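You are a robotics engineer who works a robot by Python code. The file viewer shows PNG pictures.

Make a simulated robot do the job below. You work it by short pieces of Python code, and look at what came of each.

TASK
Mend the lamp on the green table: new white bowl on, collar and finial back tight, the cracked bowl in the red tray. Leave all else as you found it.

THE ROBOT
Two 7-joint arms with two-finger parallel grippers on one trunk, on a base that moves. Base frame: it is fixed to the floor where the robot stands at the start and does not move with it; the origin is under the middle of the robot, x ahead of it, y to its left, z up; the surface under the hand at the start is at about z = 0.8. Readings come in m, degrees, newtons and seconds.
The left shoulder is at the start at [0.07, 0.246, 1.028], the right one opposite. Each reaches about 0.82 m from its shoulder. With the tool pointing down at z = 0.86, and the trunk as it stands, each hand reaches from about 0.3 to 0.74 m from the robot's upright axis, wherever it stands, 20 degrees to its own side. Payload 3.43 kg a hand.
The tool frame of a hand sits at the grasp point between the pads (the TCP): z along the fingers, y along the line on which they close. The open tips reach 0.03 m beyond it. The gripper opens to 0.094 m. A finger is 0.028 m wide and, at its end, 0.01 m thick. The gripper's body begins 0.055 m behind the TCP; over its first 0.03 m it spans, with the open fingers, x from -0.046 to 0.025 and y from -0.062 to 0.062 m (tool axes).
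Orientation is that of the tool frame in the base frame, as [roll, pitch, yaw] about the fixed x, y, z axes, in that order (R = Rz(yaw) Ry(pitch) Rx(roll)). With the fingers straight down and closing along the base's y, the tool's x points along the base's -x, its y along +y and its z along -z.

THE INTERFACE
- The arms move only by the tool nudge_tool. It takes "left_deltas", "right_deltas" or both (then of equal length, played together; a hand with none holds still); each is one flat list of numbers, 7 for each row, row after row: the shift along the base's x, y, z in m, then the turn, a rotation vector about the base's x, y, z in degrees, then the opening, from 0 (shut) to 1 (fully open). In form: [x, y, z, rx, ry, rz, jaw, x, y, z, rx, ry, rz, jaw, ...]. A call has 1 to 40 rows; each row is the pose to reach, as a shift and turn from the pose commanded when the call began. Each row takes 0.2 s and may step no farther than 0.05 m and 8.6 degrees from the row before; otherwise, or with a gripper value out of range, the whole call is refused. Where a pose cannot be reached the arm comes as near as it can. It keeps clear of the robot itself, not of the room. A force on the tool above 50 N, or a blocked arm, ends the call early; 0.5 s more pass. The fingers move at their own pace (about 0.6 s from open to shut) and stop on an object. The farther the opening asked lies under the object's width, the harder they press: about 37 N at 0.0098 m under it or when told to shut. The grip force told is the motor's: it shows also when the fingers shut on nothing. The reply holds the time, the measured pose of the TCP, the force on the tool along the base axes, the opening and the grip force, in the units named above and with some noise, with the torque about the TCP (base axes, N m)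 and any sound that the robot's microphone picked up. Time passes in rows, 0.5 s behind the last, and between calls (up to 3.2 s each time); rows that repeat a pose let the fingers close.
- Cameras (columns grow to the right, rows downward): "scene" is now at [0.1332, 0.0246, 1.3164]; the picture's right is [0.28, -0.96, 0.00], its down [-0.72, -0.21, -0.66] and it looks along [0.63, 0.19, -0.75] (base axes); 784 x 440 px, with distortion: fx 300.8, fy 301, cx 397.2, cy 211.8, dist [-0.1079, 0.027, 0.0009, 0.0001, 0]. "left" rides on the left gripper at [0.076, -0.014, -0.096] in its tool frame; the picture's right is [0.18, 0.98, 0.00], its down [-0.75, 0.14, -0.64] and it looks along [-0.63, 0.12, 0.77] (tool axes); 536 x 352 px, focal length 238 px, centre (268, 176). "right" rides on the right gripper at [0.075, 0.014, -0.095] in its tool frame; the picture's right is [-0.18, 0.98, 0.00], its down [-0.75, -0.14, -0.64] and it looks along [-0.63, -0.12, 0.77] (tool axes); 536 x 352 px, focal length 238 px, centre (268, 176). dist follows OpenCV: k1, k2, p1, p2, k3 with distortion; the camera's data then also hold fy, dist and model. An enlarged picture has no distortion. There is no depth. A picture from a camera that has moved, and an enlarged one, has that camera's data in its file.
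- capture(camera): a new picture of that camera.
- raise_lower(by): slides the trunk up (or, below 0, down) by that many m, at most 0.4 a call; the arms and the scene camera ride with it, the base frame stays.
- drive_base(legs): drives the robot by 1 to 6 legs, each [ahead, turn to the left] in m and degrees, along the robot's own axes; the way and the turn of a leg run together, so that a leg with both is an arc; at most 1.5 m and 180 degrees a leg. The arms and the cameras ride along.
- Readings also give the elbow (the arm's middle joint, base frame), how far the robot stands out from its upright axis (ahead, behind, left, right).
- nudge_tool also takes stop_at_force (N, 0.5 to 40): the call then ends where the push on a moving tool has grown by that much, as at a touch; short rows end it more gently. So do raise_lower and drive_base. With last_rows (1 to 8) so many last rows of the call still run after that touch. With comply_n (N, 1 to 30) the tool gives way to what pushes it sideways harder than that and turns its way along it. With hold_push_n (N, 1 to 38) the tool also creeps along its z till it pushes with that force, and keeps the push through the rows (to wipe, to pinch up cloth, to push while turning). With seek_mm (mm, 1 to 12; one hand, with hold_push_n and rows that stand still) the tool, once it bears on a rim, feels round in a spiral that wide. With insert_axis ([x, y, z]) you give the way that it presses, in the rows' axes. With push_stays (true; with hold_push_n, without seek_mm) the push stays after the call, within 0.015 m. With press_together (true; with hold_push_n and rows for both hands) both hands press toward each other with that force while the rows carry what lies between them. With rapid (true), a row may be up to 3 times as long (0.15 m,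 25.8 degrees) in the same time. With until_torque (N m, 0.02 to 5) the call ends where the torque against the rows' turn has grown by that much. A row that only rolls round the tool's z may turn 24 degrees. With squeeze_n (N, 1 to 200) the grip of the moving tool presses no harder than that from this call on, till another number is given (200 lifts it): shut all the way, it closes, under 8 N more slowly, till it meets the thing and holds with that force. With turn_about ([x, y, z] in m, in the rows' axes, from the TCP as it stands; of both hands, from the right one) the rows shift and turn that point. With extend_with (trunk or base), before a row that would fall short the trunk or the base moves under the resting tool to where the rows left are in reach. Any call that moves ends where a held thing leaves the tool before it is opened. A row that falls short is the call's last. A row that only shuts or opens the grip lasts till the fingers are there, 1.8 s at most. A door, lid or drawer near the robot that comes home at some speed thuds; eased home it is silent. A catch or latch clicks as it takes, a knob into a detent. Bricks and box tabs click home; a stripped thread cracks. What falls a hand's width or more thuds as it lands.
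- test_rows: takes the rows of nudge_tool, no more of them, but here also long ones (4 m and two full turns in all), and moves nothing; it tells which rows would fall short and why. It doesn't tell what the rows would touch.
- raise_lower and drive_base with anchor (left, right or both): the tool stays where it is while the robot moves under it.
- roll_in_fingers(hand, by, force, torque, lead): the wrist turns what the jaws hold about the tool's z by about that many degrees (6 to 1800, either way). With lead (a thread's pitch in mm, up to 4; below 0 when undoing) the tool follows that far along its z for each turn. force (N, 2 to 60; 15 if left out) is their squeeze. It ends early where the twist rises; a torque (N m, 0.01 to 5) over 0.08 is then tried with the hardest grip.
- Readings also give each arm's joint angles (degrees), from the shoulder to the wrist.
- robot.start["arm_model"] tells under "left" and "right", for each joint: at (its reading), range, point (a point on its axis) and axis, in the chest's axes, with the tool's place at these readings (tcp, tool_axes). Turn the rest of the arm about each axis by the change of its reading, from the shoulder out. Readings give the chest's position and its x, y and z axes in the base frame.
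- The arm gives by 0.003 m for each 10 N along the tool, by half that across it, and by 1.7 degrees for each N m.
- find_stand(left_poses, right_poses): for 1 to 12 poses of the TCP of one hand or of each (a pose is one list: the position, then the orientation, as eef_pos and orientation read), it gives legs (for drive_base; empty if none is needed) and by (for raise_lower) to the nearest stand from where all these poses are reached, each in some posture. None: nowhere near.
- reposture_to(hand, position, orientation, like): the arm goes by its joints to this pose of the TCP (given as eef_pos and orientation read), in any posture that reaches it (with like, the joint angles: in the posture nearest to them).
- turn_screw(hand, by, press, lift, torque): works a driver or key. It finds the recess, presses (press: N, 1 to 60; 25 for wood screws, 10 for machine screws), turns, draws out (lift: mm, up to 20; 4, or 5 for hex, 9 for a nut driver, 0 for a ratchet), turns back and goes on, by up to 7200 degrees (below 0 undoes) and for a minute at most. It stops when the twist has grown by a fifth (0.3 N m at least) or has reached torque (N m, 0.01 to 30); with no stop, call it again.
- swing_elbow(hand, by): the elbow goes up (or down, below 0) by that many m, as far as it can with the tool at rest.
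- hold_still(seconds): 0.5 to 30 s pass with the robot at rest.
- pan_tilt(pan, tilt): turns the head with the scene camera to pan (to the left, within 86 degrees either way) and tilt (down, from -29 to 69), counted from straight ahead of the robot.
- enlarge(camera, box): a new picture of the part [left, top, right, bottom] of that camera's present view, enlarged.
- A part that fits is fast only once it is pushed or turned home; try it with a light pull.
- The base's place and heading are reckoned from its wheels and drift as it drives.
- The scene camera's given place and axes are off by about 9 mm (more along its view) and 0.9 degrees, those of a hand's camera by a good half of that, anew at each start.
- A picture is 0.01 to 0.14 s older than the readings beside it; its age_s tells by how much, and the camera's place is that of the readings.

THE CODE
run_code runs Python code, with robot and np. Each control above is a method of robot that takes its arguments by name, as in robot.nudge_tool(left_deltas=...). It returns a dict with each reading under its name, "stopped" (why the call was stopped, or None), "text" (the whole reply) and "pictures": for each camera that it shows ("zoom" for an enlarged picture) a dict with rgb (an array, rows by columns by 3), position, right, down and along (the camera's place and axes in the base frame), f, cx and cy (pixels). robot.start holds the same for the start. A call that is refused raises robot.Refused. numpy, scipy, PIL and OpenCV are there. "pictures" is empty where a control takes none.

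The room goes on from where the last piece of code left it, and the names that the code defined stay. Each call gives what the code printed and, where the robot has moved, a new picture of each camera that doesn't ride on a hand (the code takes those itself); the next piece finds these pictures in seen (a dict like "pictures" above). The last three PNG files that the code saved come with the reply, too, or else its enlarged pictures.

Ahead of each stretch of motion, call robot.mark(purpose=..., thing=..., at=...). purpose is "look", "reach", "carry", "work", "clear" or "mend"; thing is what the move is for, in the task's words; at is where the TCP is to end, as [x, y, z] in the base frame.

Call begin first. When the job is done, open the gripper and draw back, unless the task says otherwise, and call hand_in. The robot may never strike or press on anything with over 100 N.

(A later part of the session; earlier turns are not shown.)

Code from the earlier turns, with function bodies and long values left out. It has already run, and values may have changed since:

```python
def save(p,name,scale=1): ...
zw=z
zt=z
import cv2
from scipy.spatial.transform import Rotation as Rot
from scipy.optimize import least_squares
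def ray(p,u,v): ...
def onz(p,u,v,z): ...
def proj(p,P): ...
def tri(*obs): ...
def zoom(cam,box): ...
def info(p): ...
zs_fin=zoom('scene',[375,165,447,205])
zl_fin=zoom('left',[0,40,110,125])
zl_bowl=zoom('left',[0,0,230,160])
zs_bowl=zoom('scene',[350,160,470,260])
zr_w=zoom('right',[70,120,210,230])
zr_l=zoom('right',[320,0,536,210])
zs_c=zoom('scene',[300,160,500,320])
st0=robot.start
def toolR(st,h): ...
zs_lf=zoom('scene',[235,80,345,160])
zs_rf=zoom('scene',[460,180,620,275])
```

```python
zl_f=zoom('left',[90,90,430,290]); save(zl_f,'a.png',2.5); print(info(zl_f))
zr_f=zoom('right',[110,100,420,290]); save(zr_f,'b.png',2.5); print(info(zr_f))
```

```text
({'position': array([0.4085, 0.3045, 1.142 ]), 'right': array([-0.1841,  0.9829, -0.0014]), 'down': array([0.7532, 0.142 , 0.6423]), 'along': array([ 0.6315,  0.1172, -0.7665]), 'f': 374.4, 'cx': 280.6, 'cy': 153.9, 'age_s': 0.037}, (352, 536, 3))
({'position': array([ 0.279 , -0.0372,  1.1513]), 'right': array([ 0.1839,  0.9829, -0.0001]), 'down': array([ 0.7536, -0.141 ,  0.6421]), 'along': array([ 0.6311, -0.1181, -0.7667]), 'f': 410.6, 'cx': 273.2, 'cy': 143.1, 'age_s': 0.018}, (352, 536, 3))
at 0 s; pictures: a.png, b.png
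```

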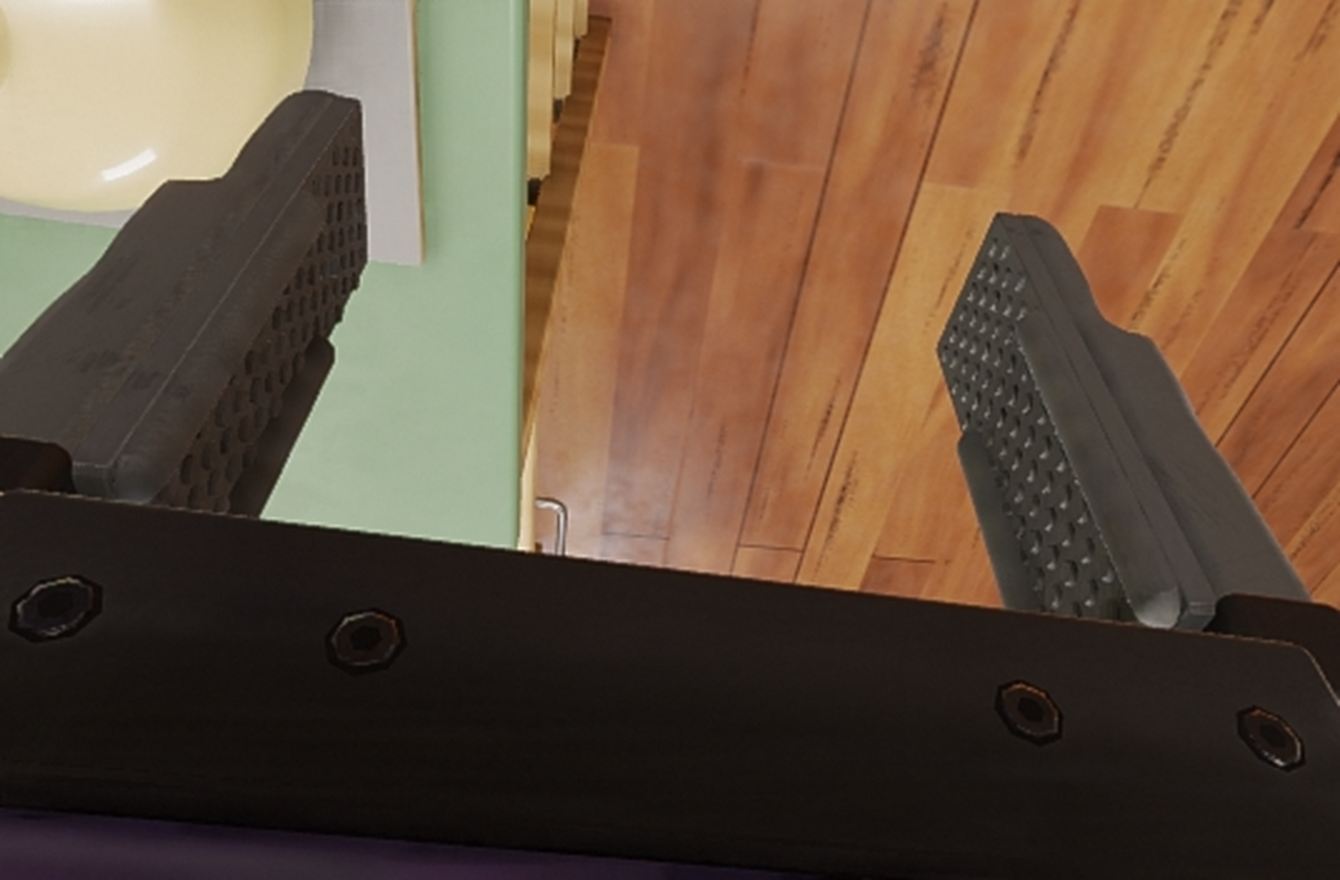

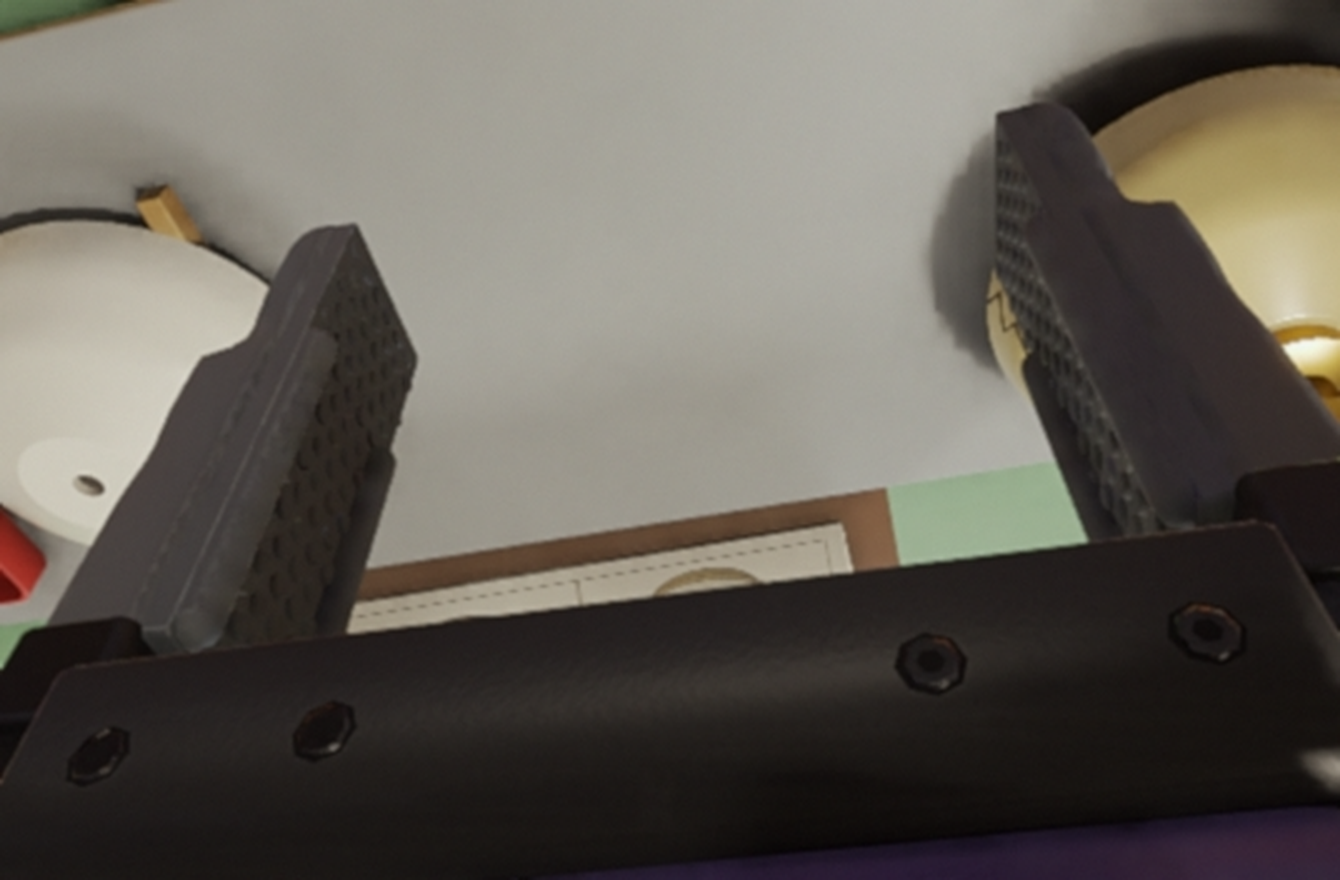

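```python
OBS=[]
def ob(cam,p,u,v,s,pt,st=None,sig=1.0): OBS.append(dict(cam=cam,p={k:x for k,x in p.items() if k!='rgb'},u=u/s,v=v/s,pt=pt,st=st,sig=sig))
def T(h,kind,a,b): return (h,kind,a,b)
for (a,b,u,v) in [(1,-1,360,100),(-1,-1,367,260),(1,1,997,213),(-1,1,937,348)]: ob('left',zl_f,u,v,2.5,T('left','tip',a,b),st0)
for (a,b,u,v) in [(0,-1,56,607),(1,-1,366,640),(1,1,1029,712),(0,1,1271,738)]: ob('left',zl_f,u,v,2.5,T('left','scr',a,b),st0)
for (a,b,u,v) in [(1,-1,355,224),(-1,-1,417,357),(1,1,997,113),(-1,1,995,272)]: ob('right',zr_f,u,v,2.5,T('right','tip',a,b),st0)
for (a,b,u,v) in [(0,-1,98,755),(1,-1,324,731),(1,1,931,663),(0,1,1208,632)]: ob('right',zr_f,u,v,2.5,T('right','scr',a,b),st0)
for (k,a,b,u,v) in [('tip',1,1,414,506),('tip',-1,1,480,437),('tip',1,-1,806,574),('scr',0,-1,622,177),('scr',1,-1,535,165),('scr',1,1,328,136)]: ob('scene',zs_lf,u,v,1.5,T('left',k,a,b),st0,2)
for (k,a,b,u,v) in [('tip',1,1,138,441),('tip',1,-1,717,567),('tip',-1,-1,704,440),('scr',0,1,323,126),('scr',1,1,458,149),('scr',0,-1,951,239)]: ob('scene',zs_rf,u,v,1.5,T('right',k,a,b),st0,2)
ob('scene',zs_fin,591,156,1.5,'ftip',sig=3); ob('left',zl_fin,231,503,2,'ftip',sig=2)
ob('scene',zs_fin,388,527,1.5,'c0',sig=3); ob('left',zl_fin,661,229,2,'c0',sig=2); ob('right',zr_l,697,568,2,'c0')
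ob('scene',zs_fin,290,549,1.5,'c1',sig=3); ob('left',zl_fin,785,218,2,'c1',sig=2); ob('right',zr_l,720,554,2,'c1')
ob('scene',zs_fin,221,625,1.5,'c2',sig=3); ob('left',zl_fin,835,130,2,'c2',sig=2); ob('right',zr_l,735,524,2,'c2')
ob('scene',zs_fin,115,622,1.5,'c3',sig=3); ob('left',zl_fin,981,155,2,'c3',sig=2); ob('right',zr_l,764,516,2,'c3')
ob('scene',zs_fin,49,215,1.5,'bFL',sig=3); ob('left',zl_bowl,868,641,2,'bFL')
ob('scene',zs_c,317,507,1.5,'bNL'); ob('right',zr_l,903,34,2,'bNL')
ob('scene',zw,641,213,1.5,'hole0',sig=1.5); ob('right',zr_w,476,547,2,'hole0',sig=1.5)
ob('scene',zw,405,512,1.5,'s1a',sig=2); ob('right',zr_w,579,121,2,'s1a',sig=2)
ob('scene',zw,438,515,1.5,'s1b',sig=2); ob('right',zr_w,547,126,2,'s1b',sig=2)
ob('scene',zw,772,587,1.5,'s2a',sig=2); ob('right',zr_w,240,197,2,'s2a',sig=2)
ob('scene',zw,803,590,1.5,'s2b',sig=2); ob('right',zr_w,209,203,2,'s2b',sig=2)
CAL={c:np.zeros(6) for c in ('scene','left','right')}
def corr(p,cam,c=None):
    c=CAL[cam] if c is None else c
    M=np.stack([p['right'],p['down'],p['along']],1)
    U,_,Vt=np.linalg.svd(M); M=U@Vt
    M2=M@Rot.from_rotvec(c[3:]).as_matrix()
    q=dict(p); q['position']=np.array(p['position'])+M@c[:3]; q['right'],q['down'],q['along']=M2.T
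    return q
G0=np.array([.012,0,.03,.02,.042,.023,-.065]); GS=np.array([.003,.001,.001,.01,.01,.01,.01])
WP={}
PRI=[]
def bundle(verbose=True):
    global G
    names=sorted({o['pt'] for o in OBS if isinstance(o['pt'],str)})
    X0=[tri(*[(o['p'],o['u'],o['v']) for o in OBS if o['pt']==n])[0] for n in names]
    cams=['scene','left','right']
    x0=np.concatenate([np.zeros(18),G0,np.ravel(X0)])
    sg=np.array([.005,.005,.008]+[np.radians(.55)]*3+([.003,.003,.004]+[np.radians(.32)]*3)*2)
    def res(x):
        g=x[18:25]; W=dict(zip(names,x[25:].reshape(-1,3))); r=[]
        for o in OBS:
            i=cams.index(o['cam']); q=corr(o['p'],o['cam'],x[6*i:6*i+6])
            if isinstance(o['pt'],str): P=W[o['pt']]
            else:
                h,k,a,b=o['pt']; st=o['st']
                l=[a*g[0],b*(st[h+'_gripper_width']/2+g[1]),g[2]] if k=='tip' else [g[3],b*g[4+a],g[6]]
                P=np.array(st[h+'_eef_pos'])+toolR(st,h)@np.array(l)
            r+=list((proj(q,P)[0]-[o['u'],o['v']])/o['sig'])
        ex=[f(W) for f in PRI]
        return np.concatenate([r,x[:18]/sg,(g-G0)/GS,ex])
    s=least_squares(res,x0,x_scale=1e-3,loss='soft_l1',f_scale=2)
    C=np.linalg.inv(s.jac.T@s.jac); sd=np.sqrt(np.diag(C))
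    for i,c in enumerate(cams):
        CAL[c]=s.x[6*i:6*i+6]; print(c,CAL[c][:3]*1000,np.degrees(CAL[c][3:]),'sd',sd[6*i:6*i+3]*1000,np.degrees(sd[6*i+3:6*i+6]))
    G=s.x[18:25]; print('G',G)
    for n,P,e in zip(names,s.x[25:].reshape(-1,3),sd[25:].reshape(-1,3)): WP[n]=P; print(n,P,e)
    rr=s.fun[:2*len(OBS)].reshape(-1,2)
    print('rms',np.sqrt((rr**2).mean()))
    for o,e in zip(OBS,rr):
        if np.abs(e).max()>2: print('  big',o['cam'],o['pt'],e)
PRI.append(lambda W:(W['bFL'][2]-W['bNL'][2])/0.0005)
bundle()
```

```text
scene [-4.0256  5.1374 -4.6417] [-0.1611 -0.3701  0.8513] sd [0.9816 1.4547 1.0297] [0.1803 0.1186 0.091 ]
left [4.7227 2.9592 0.1716] [-0.1147  0.188  -0.1247] sd [0.254  0.7784 0.9494] [0.2086 0.1329 0.1058]
right [ -0.8323  -0.4404 -12.4994] [0.6755 0.0109 0.2751] sd [0.2329 0.7842 0.9625] [0.1871 0.0971 0.0756]
G [ 0.0134  0.0005  0.0304  0.0239  0.0392  0.0215 -0.0627]
bFL [0.6453 0.234  0.8072] [0.0019 0.0008 0.0021]
bNL [0.3471 0.2216 0.8072] [0.001  0.0012 0.0021]
c0 [0.512  0.1412 0.8973] [0.0009 0.0005 0.0013]
c1 [0.5101 0.1527 0.8923] [0.0009 0.0004 0.0014]
c2 [0.5    0.1585 0.8876] [0.0009 0.0004 0.0014]
c3 [0.5013 0.1726 0.883 ] [0.0009 0.0004 0.0014]
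ftip [0.5296 0.1216 0.9454] [0.0009 0.0005 0.0013]
hole0 [ 0.5128 -0.3161  0.8833] [0.0056 0.0059 0.0066]
s1a [ 0.4289 -0.2674  0.8205] [0.0047 0.0057 0.0089]
s1b [ 0.4267 -0.2731  0.8259] [0.0045 0.0056 0.0084]
s2a [ 0.434  -0.3689  0.8188] [0.0038 0.0062 0.007 ]
s2b [ 0.4313 -0.3721  0.8251] [0.0036 0.006  0.0066]
rms 0.27020740090622325
at 0 s; pictures: none, as the robot has not moved
```

```python
def S(p): return corr(p,'scene')
def L(p): return corr(p,'left')
def Rr(p): return corr(p,'right')
def fitcircle(obs,x0,fix={}):
    # obs: list of (pic,u,v); params cx,cy,z,r
    x0=np.array(x0,float); free=[i for i in range(4) if i not in fix]
    for i in fix: x0[i]=fix[i]
    def res(y):
        x=x0.copy(); x[free]=y
        return [np.linalg.norm(onz(p,u,v,x[2])[:2]-x[:2])-x[3] for p,u,v in obs]
    s=least_squares(res,x0[free],x_scale=1e-3); x=x0.copy(); x[free]=s.x
    return x,np.abs(s.fun).max()
def pts(p,s,l): return [(p,u/s,v/s) for u,v in l]
a=S(zs_fin);b=L(zl_fin)
print('head top',fitcircle(pts(a,1.5,[(466,240),(709,245),(590,312),(520,297),(660,297)])+pts(b,2,[(300,345),(400,408),(455,510),(430,570),(160,385)]),[.53,.12,.93,.013]))
print('head bot',fitcircle(pts(a,1.5,[(468,315),(705,320),(590,386),(520,372),(660,368)])+pts(b,2,[(320,295),(420,328),(490,400),(528,490)]),[.53,.12,.92,.013]))
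print('neck bot',fitcircle(pts(a,1.5,[(492,400),(677,395),(585,460),(530,446),(640,445)])+pts(b,2,[(440,283),(520,318),(570,375),(582,420)]),[.53,.12,.91,.01]))
print('collar top',fitcircle(pts(a,1.5,[(391,415),(777,420),(583,550),(450,514),(720,512),(430,331),(740,335)])+pts(b,2,[(269,260),(370,162),(500,192),(620,285),(706,450),(600,550)]),[.53,.12,.905,.022]))
print('collar bot',fitcircle(pts(a,1.5,[(583,597),(450,560),(720,556),(400,495)])+pts(b,2,[(440,143),(560,186),(680,285),(745,420),(725,485)]),[.53,.12,.9,.022]))
a=S(zs_c);b=L(zl_bowl);c=Rr(zr_l)
print('rim',fitcircle(pts(a,1.5,[(630,352),(550,334),(490,286),(710,335),(770,290)])+pts(b,2,[(600,52),(680,160),(735,290),(745,380)])+pts(c,2,[(500,411),(580,374),(660,362),(740,392)]),[.53,.12,.85,.08]))
print('rim fixed c',fitcircle(pts(a,1.5,[(630,352),(550,334),(490,286),(710,335),(770,290)])+pts(b,2,[(600,52),(680,160),(735,290),(745,380)])+pts(c,2,[(500,411),(580,374),(660,362),(740,392)]),[.53,.12,.85,.08],{0:.5296,1:.1216}))
a=S(zw);c=Rr(zr_w)
print('w flat',fitcircle(pts(a,1.5,[(545,180),(600,146),(680,170),(738,245),(690,287),(600,260)])+pts(c,2,[(371,525),(440,477),(500,487),(400,585)]),[.51,-.31,.88,.025]))
wr=pts(a,1.5,[(254,230),(285,330),(370,432),(440,483),(550,535),(660,556),(770,535),(820,485)])+pts(c,2,[(450,155),(340,177),(280,222),(560,168),(650,198),(730,245)])
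print('w rim',fitcircle(wr,[.51,-.31,.83,.08]))
print('w rim',fitcircle(wr,[.51,-.31,.83,.08],{0:WP['hole0'][0],1:WP['hole0'][1]}))
for z in (.87,.875,.88,.885):
    h=onz(a,641/1.5,213/1.5,z); print(z,h,fitcircle(wr[:8],[.51,-.31,.83,.08],{0:h[0],1:h[1]}))
print('hole r',fitcircle(pts(a,1.5,[(618,207),(632,197),(655,204),(664,220),(650,230),(628,221)]),[.51,-.31,.88,.005],{2:.88}))
a=S(zt)
for n,(u,v) in dict(FL=(628,98),FR=(1105,172),NL=(825,505),Nr=(1176,570)).items(): print(n,onz(a,u/1.5,v/1.5,.83))
for n,(u,v) in dict(FLb=(595,128),NLb=(778,515)).items(): print(n,onz(a,u/1.5,v/1.5,.807))
print('slat feet',onz(S(zw),420/1.5,529/1.5,.807),onz(S(zw),777/1.5,604/1.5,.807))
print('table corner',onz(S(zs_c),232/1.5,556/1.5,.8))
```

```text
head top (array([0.5294, 0.1218, 0.9343, 0.0138]), np.float64(0.0004005433721579136))
head bot (array([0.5294, 0.1217, 0.9231, 0.014 ]), np.float64(0.00048238154784125027))
neck bot (array([0.5297, 0.1218, 0.9077, 0.011 ]), np.float64(0.00018297639057210033))
collar top (array([0.5296, 0.1217, 0.9049, 0.0229]), np.float64(0.0004963806869020398))
collar bot (array([0.5297, 0.1216, 0.8971, 0.023 ]), np.float64(0.0004558074918839909))
rim (array([0.5293, 0.1221, 0.8362, 0.0836]), np.float64(0.0016637119411795354))
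rim fixed c (array([0.5296, 0.1216, 0.8367, 0.0841]), np.float64(0.0014836336305044245))
w flat (array([ 0.508 , -0.3114,  0.889 ,  0.0257]), np.float64(0.001807763886780403))
w rim (array([ 0.5123, -0.3158,  0.8253,  0.0835]), np.float64(0.0002830168444284409))
w rim (array([ 0.5128, -0.3161,  0.8249,  0.0837]), np.float64(0.0002873245220743337))
0.87 [ 0.5251 -0.3268  0.87  ] (array([ 0.5251, -0.3268,  0.8096,  0.0864]), np.float64(0.0003080314549012697))
0.875 [ 0.5206 -0.3228  0.875 ] (array([ 0.5206, -0.3228,  0.8153,  0.0854]), np.float64(0.00030458212246620153))
0.88 [ 0.5161 -0.3189  0.88  ] (array([ 0.5161, -0.3189,  0.8209,  0.0845]), np.float64(0.00030113265473243056))
0.885 [ 0.5117 -0.3149  0.885 ] (array([ 0.5117, -0.3149,  0.8266,  0.0835]), np.float64(0.00029768344361894017))
hole r (array([ 0.5162, -0.319 ,  0.88  ,  0.0063]), np.float64(0.0005393105602299504))
FL [ 0.6296 -0.4446  0.83  ]
FR [ 0.6399 -0.6539  0.83  ]
NL [ 0.4163 -0.4483  0.83  ]
Nr [ 0.4246 -0.5677  0.83  ]
FLb [ 0.6258 -0.4428  0.807 ]
NLb [ 0.4199 -0.4499  0.807 ]
slat feet [ 0.432  -0.2786  0.807 ] [ 0.4355 -0.3779  0.807 ]
table corner [0.3172 0.2514 0.8   ]
at 0 s; pictures: none, as the robot has not moved
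```

```python
AX=np.array([.5296,.1217])
la=[(352,297),(416,291),(444,245),(521,258),(535,209),(600,245),(608,197),(665,242),(662,195),(704,248),(703,202)]
sa=[(341,165),(314,171),(297,191),(269,190),(256,213),(241,206),(233,230),(220,219),(220,243),(216,230),(215,254)]
for (u,v),(u2,v2) in zip(la,sa):
    X,e=tri((L(zl_bowl),u/2,v/2),(S(zs_bowl),u2,v2)); print(round(np.linalg.norm(X[:2]-AX),4),round(X[2],4),round(e[0],4))
zs_b=zoom('scene',[290,270,590,440]); save(zs_b,'a.png',1.5); print(info(zs_b))
z2=zoom('scene',[484,270,784,440]); save(z2,'b.png',1.5); print(info(z2))
z3=zoom('right',[0,0,400,260]); save(z3,'c.png',2); print(info(z3))
```

```text
0.0265 0.897 0.0001
0.0372 0.8926 0.0002
0.047 0.8874 0.0
0.0578 0.8825 0.0001
0.0656 0.8774 0.0002
0.0706 0.8708 0.0001
0.076 0.8647 0.0001
0.0806 0.8592 0.0002
0.0823 0.8523 0.0
0.0835 0.8458 0.0002
0.0851 0.8388 0.0001
({'position': array([0.1332, 0.0246, 1.3164]), 'right': array([ 0.2835, -0.959 ,  0.    ]), 'down': array([-0.7215, -0.2133, -0.6587]), 'along': array([ 0.6317,  0.1867, -0.7524]), 'f': 697.2, 'cx': 280.2, 'cy': -135.5, 'age_s': 0.037}, (443, 784, 3))
({'position': array([0.1332, 0.0246, 1.3164]), 'right': array([ 0.2835, -0.959 ,  0.    ]), 'down': array([-0.7215, -0.2133, -0.6587]), 'along': array([ 0.6317,  0.1867, -0.7524]), 'f': 683.5, 'cx': -200.0, 'cy': -132.2, 'age_s': 0.037}, (443, 784, 3))
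({'position': array([ 0.279 , -0.0372,  1.1513]), 'right': array([ 0.1839,  0.9829, -0.0001]), 'down': array([ 0.7536, -0.141 ,  0.6421]), 'along': array([ 0.6311, -0.1181, -0.7667]), 'f': 318.2, 'cx': 359.1, 'cy': 235.8, 'age_s': 0.018}, (352, 536, 3))
at 0 s; pictures: a.png, b.png, c.png
```

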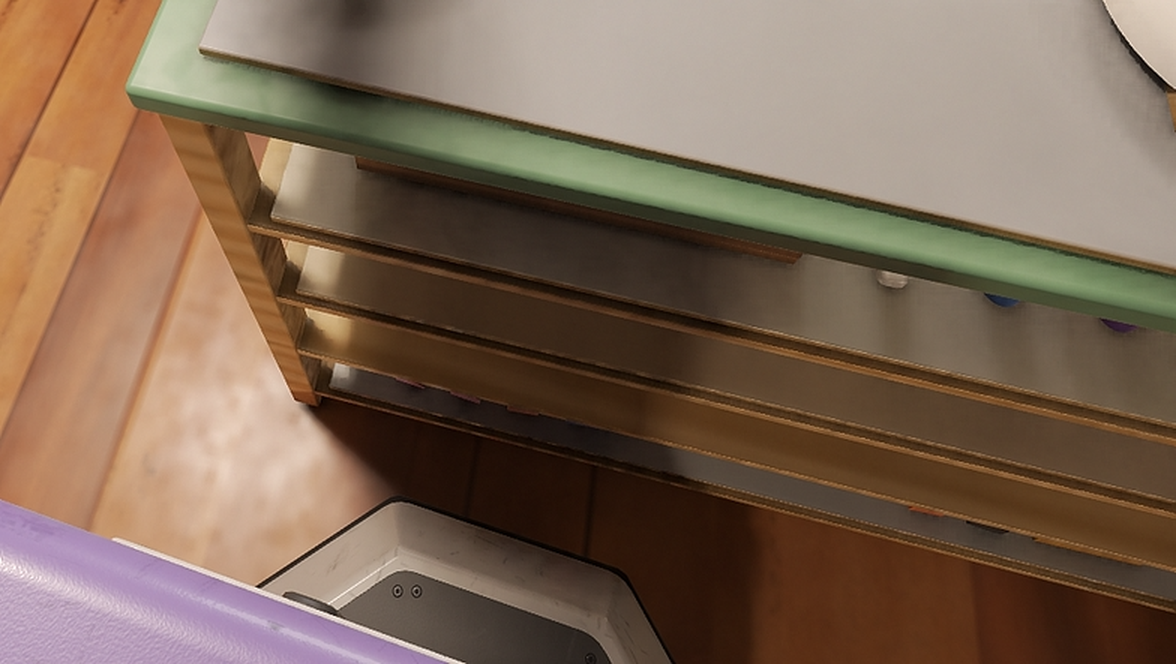

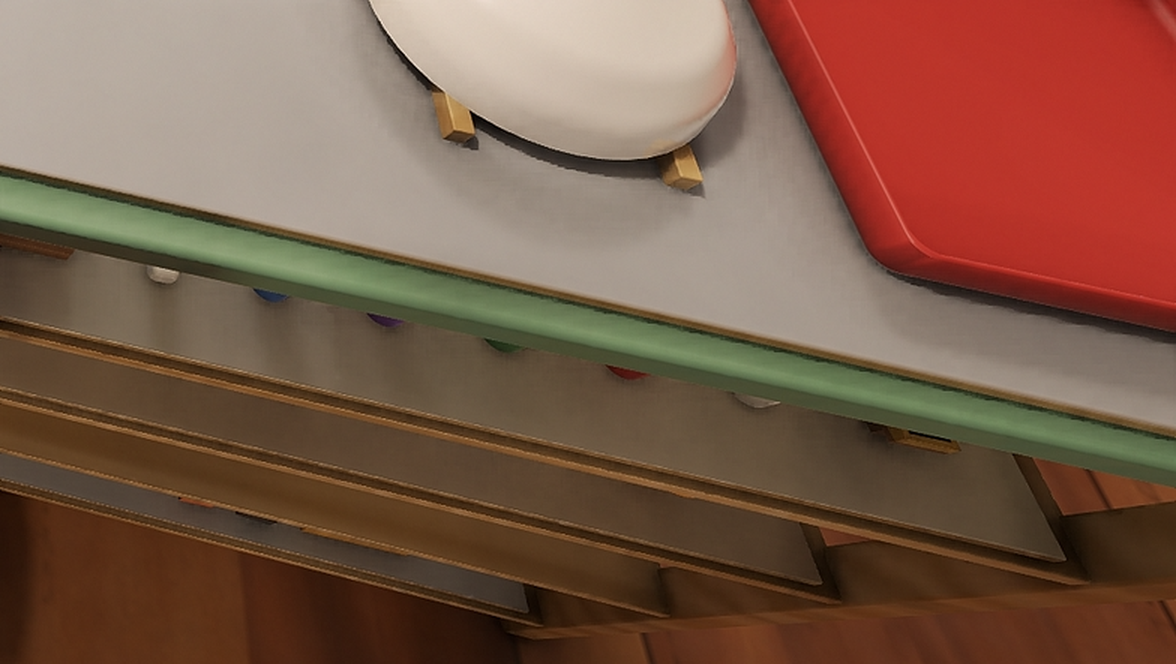

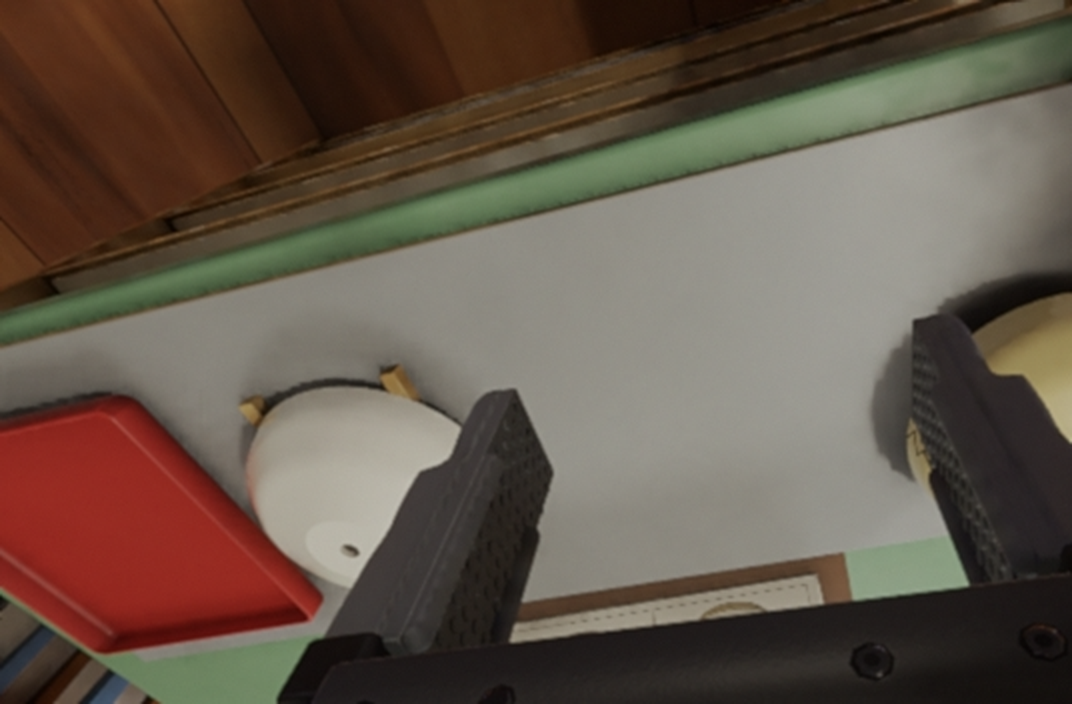

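```python
a=S(zs_b)
for z in (0,.05,.1,.15,.2,.25):
    print(z,[onz(a,u/1.5,v/1.5,z)[:2] for u,v in [(396,496),(622,570),(256,586),(676,664)]])
print('leg foot',onz(a,298/1.5,403/1.5,0),onz(a,318/1.5,407/1.5,0),'right leg',onz(S(z2),505/1.5,630/1.5,0))
print('table edge',[onz(S(z2),u/1.5,v/1.5,.78) for u,v in [(0,214),(600,352),(1176,487)]], onz(a,132/1.5,106/1.5,.78))
print('board edge',[onz(S(z2),u/1.5,v/1.5,.807) for u,v in [(0,163),(600,296),(1176,424)]])
AM=robot.start['arm_model']
def fk(h,q,all=False):
    m=AM[h]; R=np.eye(3); t=np.zeros(3); P=[]
    for i in range(7):
        p=np.array(m['point'][i]); P.append(R@p+t)
        Ri=Rot.from_rotvec(np.array(m['axis'][i])*np.radians(q[i]-m['at'][i])).as_matrix()
        t=t+R@(p-Ri@p); R=R@Ri
    tcp=R@np.array(m['tcp'])+t; A=R@np.array(m['tool_axes']).T
    return (tcp,A,np.array(P)) if all else (tcp,A)
print(fk('left',st0['left_joint angles'],True))
def Rdown(yaw,tilt=0):
    # yaw: heading of tool x (camera side), deg; tilt: fingers lean towards tool -x for tilt>0
    return Rot.from_euler('z',yaw,degrees=True).as_matrix()@Rot.from_euler('x',180,degrees=True).as_matrix()@Rot.from_euler('y',-tilt,degrees=True).as_matrix()
def eul(R): return list(Rot.from_matrix(R).as_euler('xyz',degrees=True))
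print(Rdown(180),Rdown(90,10))
def pair(c,z,ang=0,d=.085,tilt=0):
    u=np.array([-np.sin(np.radians(ang)),np.cos(np.radians(ang)),0]); C=np.array([c[0],c[1],z])
    return list(C+d*u)+eul(Rdown(90+ang,tilt)),list(C-d*u)+eul(Rdown(-90+ang,tilt))
for nm,cs in dict(lamp=[AX],tray=[(.528,-.553)],white=[(.513,-.316)],lw=[AX,(.513,-.316)],all=[AX,(.513,-.316),(.528,-.553)]).items():
    ps=[pair(c,.86) for c in cs]
    r=robot.find_stand(left_poses=[[float(x) for x in p[0]] for p in ps],right_poses=[[float(x) for x in p[1]] for p in ps]); print(nm,r['text'])
```

```text
0 [array([0.2744, 0.1161]), array([ 0.2773, -0.1224]), array([0.1627, 0.2299]), array([ 0.2187, -0.1839])]
0.05 [array([0.2688, 0.1127]), array([ 0.2716, -0.1168]), array([0.1613, 0.2221]), array([ 0.2152, -0.1759])]
0.1 [array([0.2631, 0.1093]), array([ 0.2658, -0.1111]), array([0.1599, 0.2144]), array([ 0.2116, -0.1679])]
0.15 [array([0.2575, 0.1059]), array([ 0.26  , -0.1054]), array([0.1585, 0.2067]), array([ 0.2081, -0.1599])]
0.2 [array([0.2518, 0.1025]), array([ 0.2543, -0.0998]), array([0.1571, 0.199 ]), array([ 0.2045, -0.1519])]
0.25 [array([0.2461, 0.0991]), array([ 0.2485, -0.0941]), array([0.1557, 0.1912]), array([ 0.201 , -0.1439])]
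leg foot [0.3273 0.2461 0.    ] [0.3297 0.2234 0.    ] right leg [ 0.3869 -0.7082  0.    ]
table edge [array([ 0.3439, -0.0622,  0.78  ]), array([ 0.3556, -0.3369,  0.78  ]), array([ 0.3641, -0.5587,  0.78  ])] [0.3166 0.2527 0.78  ]
board edge [array([ 0.3583, -0.0554,  0.807 ]), array([ 0.37  , -0.3249,  0.807 ]), array([ 0.3793, -0.5431,  0.807 ])]
(array([0.4849, 0.3203, 0.0203]), array([[-1.    , -0.0004,  0.0012],
       [-0.0004,  1.    ,  0.0012],
       [-0.0012,  0.0012, -1.    ]]), array([[0.0699, 0.177 , 0.0001],
       [0.0699, 0.2462, 0.0001],
       [0.088 , 0.2524, 0.0848],
       [0.159 , 0.2712, 0.276 ],
       [0.2687, 0.2884, 0.2743],
       [0.4846, 0.32  , 0.2103],
       [0.4848, 0.3201, 0.1553]]))
[[-1.  0.  0.]
 [ 0.  1.  0.]
 [ 0.  0. -1.]] [[ 0.      1.      0.    ]
 [ 0.9848 -0.     -0.1736]
 [-0.1736  0.     -0.9848]]
lamp legs: [[0.0, -90.0], [-0.075, 0.0], [0.0, 90.0]]
by: 0.0
tray legs: [[0.0, -90.0], [0.525, 0.0], [0.0, 90.0]]
by: 0.0
white legs: [[0.0, -90.0], [0.3, 0.0], [0.0, 90.0]]
by: 0.0
lw legs: None
by: None
all legs: None
by: None
at 0 s; pictures: scene
```

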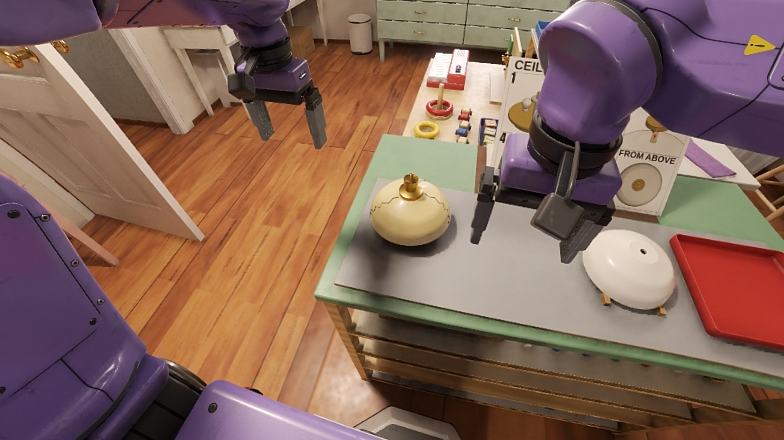

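```python
p0=S(robot.start['pictures']['scene'])
BL=onz(Rr(zr_f),843/2.5,523/2.5,.81); BR=onz(p0,662,215,.81); print(BL,BR)
e=(BR-BL)/np.linalg.norm(BR-BL); o,d=ray(p0,511,57); TL=o+d*((BL-o)@e)/(d@e); print(TL,np.linalg.norm(TL-BL))
def chest(st): return np.array(st['chest position']),np.array(st['chest axes']).T
def ik(h,P,R,q0,ch,steps=12):
    c,A=ch; P=A.T@(np.array(P)-c); R=A.T@R
    rg=np.array(AM[h]['range']); q=np.clip(np.array(q0,float),rg[:,0]+.01,rg[:,1]-.01)
    Ps,Rs=fk(h,q); rv=Rot.from_matrix(R@Rs.T).as_rotvec()
    for k in range(1,steps+1):
        Pk=Ps+(P-Ps)*k/steps; Rk=Rot.from_rotvec(rv*k/steps).as_matrix()@Rs; qq=q.copy()
        def res(x):
            p,r=fk(h,x); return np.concatenate([(p-Pk)*1000,Rot.from_matrix(r@Rk.T).as_rotvec()*300,(x-qq)*.05])
        s=least_squares(res,q,bounds=(rg[:,0],rg[:,1]),max_nfev=15); q=s.x
    return q,np.linalg.norm(s.fun[:6])
def caps(h,q,ch):
    c,A=ch; t,R,P=fk(h,q,True); W=lambda v:c+A@v
    return [(W(P[1]),W(P[3]),.06),(W(P[3]),W(P[5]),.055),(W(P[5]),W(t-R[:,2]*.09),.05),(W(t+R@[-.005,-.04,-.085]),W(t+R@[-.005,.04,-.085]),.035),(W(t+R@[.08,0,-.11]),W(t+R@[.04,0,-.13]),.025)]
def segd(a,b,c,d):
    t=np.linspace(0,1,40)[:,None]; X=a+(b-a)*t; u=d-c; s=np.clip((X-c)@u/(u@u),0,1)[:,None]
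    return np.linalg.norm(X-c-s*u,axis=1).min()
def clear(cam,X,cs): return min(segd(np.array(X),cam,a,b)-r for a,b,r in cs)
ch=chest(st0)
for P,R in [((.56,-.02,.88),Rdown(-70,8)),((.5,-.08,.87),Rdown(-80,8)),((.42,-.12,.87),Rdown(-90,8)),((.36,-.3,1.0),Rdown(-110,8)),((.36,-.25,.95),Rdown(-110,8))]:
    q,e_=ik('right',P,R,st0['right_joint angles'],ch); cs=caps('right',q,ch)
    print(P,q.round(),round(e_,2),'elbow',cs[0][1])
    for v in (.85,.65,.45,.25,.08): print('   ',''.join('.' if clear(p0['position'],BL+(BR-BL)*u+(TL-BL)*v,cs)>0 else '#' for u in np.linspace(.04,.96,12)))
```

```text
[ 0.6745 -0.0296  0.81  ] [ 0.7029 -0.447   0.81  ]
[ 0.7968 -0.0213  1.0746] 0.2916735678306291
(0.56, -0.02, 0.88) [136. -20.  11.  72.  37. -72. -76.] 0.23 elbow [ 0.2783 -0.1428  1.2046]
    .###########
    ############
    ############
    ############
    ##...#######
(0.5, -0.08, 0.87) [ 150.   -2.   20.  126.   90.    1. -172.] 147.08 elbow [ 0.2403 -0.2261  1.2646]
    ............
    ............
    ............
    ............
    ..........##
(0.42, -0.12, 0.87) [ 154.   11.   25.  138.   90.   17. -172.] 113.56 elbow [ 0.2219 -0.2914  1.2735]
    ............
    ............
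    ............
    ............
    ............
(0.36, -0.3, 1.0) [ 170.   33.   16.  144.   87.   45. -172.] 202.12 elbow [ 0.1415 -0.3986  1.2667]
    ............
    ............
    ............
    ............
    ............
(0.36, -0.25, 0.95) [ 164.   33.   22.  144.   90.   45. -172.] 151.9 elbow [ 0.165  -0.3947  1.2609]
    ............
    ............
    ............
    ............
    ............
at 0 s; pictures: none, as the robot has not moved
```

```python
rng=np.random.default_rng(0)
def ik_sw(h,P,R,sw,ch,q0=None,n=10):
    # sw: elbow swivel from straight up towards outside (deg)
    c,A=ch; P=A.T@(np.array(P)-c); R=A.T@R; rg=np.array(AM[h]['range']); s=1 if h=='left' else -1
    sh=np.array(AM[h]['point'][1]); w=P-R[:,2]*.19; a=(w-sh)/np.linalg.norm(w-sh)
    up=np.array([0,0,1.])-a*a[2]; up/=np.linalg.norm(up); out=np.cross(up,a)*s
    dv=np.cos(np.radians(sw))*up+np.sin(np.radians(sw))*out
    def res(x):
        p,r,J=fk(h,x,True); e=J[3]-sh; e=e-a*(e@a); e/=np.linalg.norm(e)+1e-9
        return np.concatenate([(p-P)*1000,Rot.from_matrix(r@R.T).as_rotvec()*300,(e-dv)*10])
    out_=[]
    for k in range(1 if q0 is not None else n):
        x=np.array(q0,float) if q0 is not None else np.array([130,10,-s*sw,80,*rng.uniform(-150,150,3)])
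        so=least_squares(res,x,bounds=(rg[:,0],rg[:,1]),max_nfev=40)
        if np.linalg.norm(so.fun[:6])<1 and not any(np.abs(so.x-y).max()<5 for y in out_): out_.append(so.x)
    return out_
def pairPR(c,ztip,ang,d=.0825,tilt=3):
    u=np.array([-np.sin(np.radians(ang)),np.cos(np.radians(ang)),0]); C=np.array([c[0],c[1],ztip])
    RL=Rdown(90+ang,tilt);RR=Rdown(-90+ang,tilt)
    return (C+d*u-RL[:,2]*.03,RL),(C-d*u-RR[:,2]*.03,RR)
for nm,c,z,ang in [('lamp',AX,.836,10),('lampup',AX,.93,10),('tray',(.587,-.13),.81,24),('white',(.49,.075),.82,5),('lamp2',(.595,.06),.93,0)]:
    l,r=pairPR(c,z,ang)
    for h,pr in (('left',l),('right',r)):
        print(nm,h,[list(q.round().astype(int).tolist()) for q in ik_sw(h,*pr,60,ch,n=6)])
```

```text
lamp left [[126, 42, 48, 101, -40, -82, -12], [147, -20, -9, 101, -164, 60, 65], [126, 42, 48, 101, 93, 82, 121]]
lamp right [[110, 3, 66, 68, -34, -89, -16], [110, 3, 66, 68, 93, 89, 111]]
lampup left [[136, 41, 51, 97, 96, 95, 113], [136, 41, 51, 97, -27, -95, -10]]
lampup right [[117, 3, 70, 63, -24, -102, -13], [116, 3, 71, 63, 91, 103, 103]]
tray left [[107, 0, 65, 65, 92, 86, 146], [107, 0, 65, 65, -38, -86, 17]]
tray right [[109, 27, 56, 66, -34, -89, -58], [109, 27, 56, 66, 93, 89, 69]]
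white left [[152, -21, 0, 107, -164, 54, 69], [125, 39, 51, 107, 91, 78, 127], [125, 39, 51, 107, -44, -78, -9]]
white right [[114, 16, 63, 90, -41, -82, -7], [114, 16, 63, 90, 92, 82, 126]]
lamp2 left [[121, 24, 60, 70, -24, -101, -21], [121, 24, 60, 70, 93, 101, 96]]
lamp2 right [[115, 6, 67, 56, 91, 104, 101], [115, 6, 67, 56, -23, -104, -13]]
at 0 s; pictures: none, as the robot has not moved
```

```python
def swivel(h,q):
    p,r,J=fk(h,q,True); s=1 if h=='left' else -1
    sh=J[1]; a=(J[5]-sh)/np.linalg.norm(J[5]-sh); up=np.array([0,0,1.])-a*a[2]; up/=np.linalg.norm(up); out=np.cross(up,a)*s
    e=J[3]-sh; return np.degrees(np.arctan2(e@out,e@up))
print(swivel('left',st0['left_joint angles']),swivel('right',st0['right_joint angles']))
for P in [(.53,-.08,.88),(.45,-.15,.88),(.42,-.2,.9),(.38,-.25,.95),(.36,-.3,1.0)]:
  for sw in (40,70):
    qs=ik_sw('right',P,Rdown(-80,3),sw,ch,q0=[115,20,60,90,92,82,110])
    if not qs: print(P,sw,'none'); continue
    cs=caps('right',qs[0],ch)
    print(P,sw,qs[0].round(),'elbow',cs[0][1])
    print('   ',' '.join(''.join('.' if clear(p0['position'],BL+(BR-BL)*u+(TL-BL)*v,cs)>0 else '#' for u in np.linspace(.04,.96,12)) for v in (.85,.65,.45,.25,.08)))
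```

```text
2.5083574005221267 56.51454240373307
(0.53, -0.08, 0.88) 40 [130.  15.  43.  89. 117.  74. 105.] elbow [ 0.3027 -0.3001  1.1961]
    ............ ..########## .########### .########### .######..###
(0.53, -0.08, 0.88) 70 [110.  27.  70.  89.  82.  94. 108.] elbow [ 0.3279 -0.3528  1.1136]
    ............ ..########.. .########### .########### .###########
(0.45, -0.15, 0.88) 40 [145.  28.  34. 114. 116.  66. 110.] elbow [ 0.2424 -0.3672  1.2305]
    ............ ............ ......###### .....####### .....#######
(0.45, -0.15, 0.88) 70 [120.  46.  63. 114.  83.  91. 114.] elbow [ 0.2687 -0.435   1.1282]
    ............ ............ ......###### .....####### .....#######
(0.42, -0.2, 0.9) 40 [157.  34.  25. 122. 117.  67. 104.] elbow [ 0.1919 -0.3986  1.2454]
    ............ ............ .........### .........### ........####
(0.42, -0.2, 0.9) 70 [132.  56.  55. 122.  84.  93. 109.] elbow [ 0.218  -0.472   1.1387]
    ............ ............ .........### .........### ........####
(0.38, -0.25, 0.95) 40 [170.  53.  23. 128. 102.  88.  98.] elbow [ 0.1294 -0.4707  1.2048]
    ............ ............ ............ ............ ............
(0.38, -0.25, 0.95) 70 [159.  64.  37. 128.  89. 100.  99.] elbow [ 0.1455 -0.4977  1.1552]
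    ............ ............ ............ ............ ............
(0.36, -0.3, 1.0) 40 [170.  74.  35. 126.  78. 122.  83.] elbow [ 0.111  -0.5203  1.1184]
    ............ ............ ............ ............ ............
(0.36, -0.3, 1.0) 70 [170.  74.  35. 126.  78. 122.  83.] elbow [ 0.1109 -0.5205  1.1178]
    ............ ............ ............ ............ ............
at 0 s; pictures: none, as the robot has not moved
```

```python
from scipy.interpolate import interp1d
ST=dict(st0)
def upd(r,show=True):
    global ST
    if 'left_eef_pos' in r: ST=dict(r)
    if show: print(r['text'])
    return r
def pos(h): return np.array(ST[h+'_eef_pos'])
def ease(n,a=.25):
    t=(np.arange(2000)+.5)/2000; v=np.minimum(1,np.minimum(t,1-t)/a); v=np.sin(v*np.pi/2)**1.5
    s=np.concatenate([[0],np.cumsum(v)]); s/=s[-1]
    return np.interp(np.arange(1,n+1)/n,np.linspace(0,1,2001),s)
def curve(W,rad=.04):
    W=[np.array(w,float) for w in W]; P=[W[0]]
    for i in range(1,len(W)-1):
        a,b,c=W[i-1:i+2]; la,lc=np.linalg.norm(a-b),np.linalg.norm(c-b); rr=rad[i-1] if np.ndim(rad) else rad
        A=b+(a-b)*min(rr/la,.5 if i>1 else .9); C=b+(c-b)*min(rr/lc,.5 if i<len(W)-2 else .9)
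        P+=[(1-t)**2*A+2*t*(1-t)*b+t*t*C for t in np.linspace(0,1,12)]
    P=np.array(P+[W[-1]]); s=np.concatenate([[0],np.cumsum(np.linalg.norm(np.diff(P,axis=0),axis=1)+1e-9)])
    return interp1d(s/s[-1],P,axis=0),s[-1]
def rows(h,W,R=None,jaw=None,n=None,rv=None,rad=.04,rspan=(0,1),jspan=(0,1),j0=None,v=.03,a=.25):
    P0=pos(h); f,Ln=curve([P0]+list(W),rad)
    if rv is None: rv=np.zeros(3) if R is None else Rot.from_matrix(R@toolR(ST,h).T).as_rotvec(degrees=True)
    rv=np.array(rv,float)
    if j0 is None: j0=JAW[h]
    if jaw is None: jaw=j0
    if n is None: n=int(max(3,np.ceil(Ln/v*1.3),np.ceil(np.linalg.norm(rv)/8*1.3/(rspan[1]-rspan[0]))))
    out=[]
    for s in ease(n,a):
        sr=np.clip((s-rspan[0])/(rspan[1]-rspan[0]),0,1); sj=np.clip((s-jspan[0])/(jspan[1]-jspan[0]),0,1)
        out.append([*(f(min(s,1))-P0),*(rv*sr),j0+(jaw-j0)*sj])
    return np.array(out)
JAW=dict(left=1.,right=1.)
def pack(l,r):
    n=max(len(x) for x in (l,r) if x is not None); kw={}
    for h,x in (('left',l),('right',r)):
        if x is not None:
            x=np.array(x,float); x=np.vstack([x]+[x[-1:]]*(n-len(x))); kw[h+'_deltas']=[round(float(v),5) for v in x.ravel()]
    return kw
def test(l=None,r=None,**k): print(robot.test_rows(**pack(l,r),**k)['text'])
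def go(l=None,r=None,show=True,**k):
    res=robot.nudge_tool(**pack(l,r),**k)
    if l is not None: JAW['left']=float(l[-1][6])
    if r is not None: JAW['right']=float(r[-1][6])
    return upd(res,show)
def mark(p,t,at): robot.mark(purpose=p,thing=t,at=[round(float(x),4) for x in at])
lr=rows('left',[(*AX,1.01),(*AX,.947)],R=Rdown(180),jaw=.5,n=18,jspan=(0,.7))
rr=rows('right',[(.42,-.17,.92)],rv=(0,0,-260),n=35,a=.12)
print(np.abs(np.diff(rr[:,5])).max())
test(lr,rr)
```

```text
8.313638904006893
every row is in reach
at 0 s; pictures: scene
```

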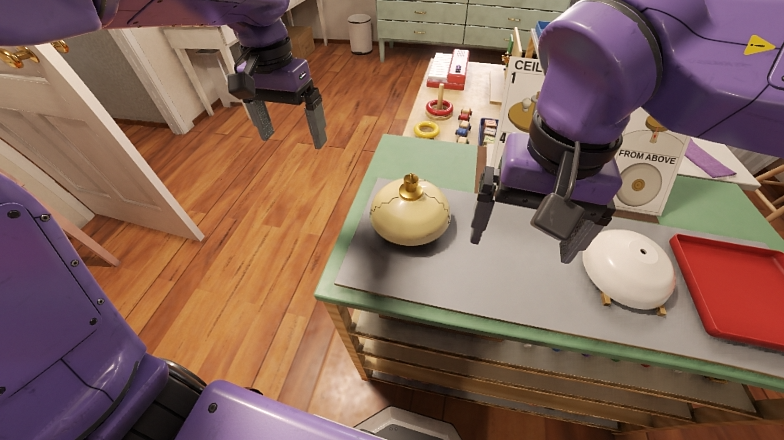

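```python
lr=rows('left',[(*AX,1.01),(*AX,.948)],R=Rdown(180),jaw=.5,n=32,jspan=(0,.7))
mark('reach','finial',(*AX,.948))
r=go(lr,rr)
zl1=zoom('left',[150,60,390,220]); save(zl1,'a.png',2); print(info(zl1))
zs1=zoom('scene',[480,40,720,230]); save(zs1,'b.png',1.7)
zs2=zoom('scene',[360,140,470,215]); save(zs2,'c.png',1.5)
print(proj(L(zl1),WP['ftip'])*2)
```

```text
time_s: 7.5
left_eef_pos: [0.5289, 0.1212, 0.949]
left_orientation: [179.9, -0.3, -179.9]
left_contact_force: [-0.9, 0.0, 0.3]
left_wrist_torque: [-0.03, -0.02, 0.01]
left_gripper_width: 0.0464
left_finger_force: 0.1
left_joint angles: [152.2, -8.7, 12.1, 88.6, 22.8, -73.9, 34.5]
left_elbow: [0.2278, 0.1985, 1.2639]
right_eef_pos: [0.4196, -0.1695, 0.9208]
right_orientation: [-179.9, 0.3, -79.9]
right_contact_force: [0.8, 0.4, 0.1]
right_wrist_torque: [0.0, -0.01, 0.0]
right_gripper_width: 0.094
right_finger_force: 0.1
right_joint angles: [140.7, 44.7, 49.4, 119.8, 94.1, 88.0, 112.3]
right_elbow: [0.2231, -0.4322, 1.1877]
left joints allow a turn about the tool's z of: [300.0, -40.0]
right joints allow a turn about the tool's z of: [60.0, -280.0]
trunk travel left (down, up): [-0.608, 0.232]
robot x, y, heading: [-0.0014, 0.0022, 0.2]
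stands out: [0.588, 0.272, 0.309, 0.51]
chest position: [0.0007, -0.0001, 1.0289]
chest axes: [[1.0, 0.0, -0.0001], [0.0, 1.0, 0.0001], [0.0001, -0.0001, 1.0]]
head pan, tilt: [16.5, 48.8]
({'position': array([0.4534, 0.1061, 1.0442]), 'right': array([-0.1867,  0.9824,  0.0029]), 'down': array([0.7563, 0.1419, 0.6387]), 'along': array([ 0.6271,  0.1214, -0.7694]), 'f': 522.4, 'cx': 263.6, 'cy': 255.2, 'age_s': 0.042}, (352, 536, 3))
[[490.8753 456.1206]]
at 8 s; pictures: scene, a.png, b.png, c.png
```

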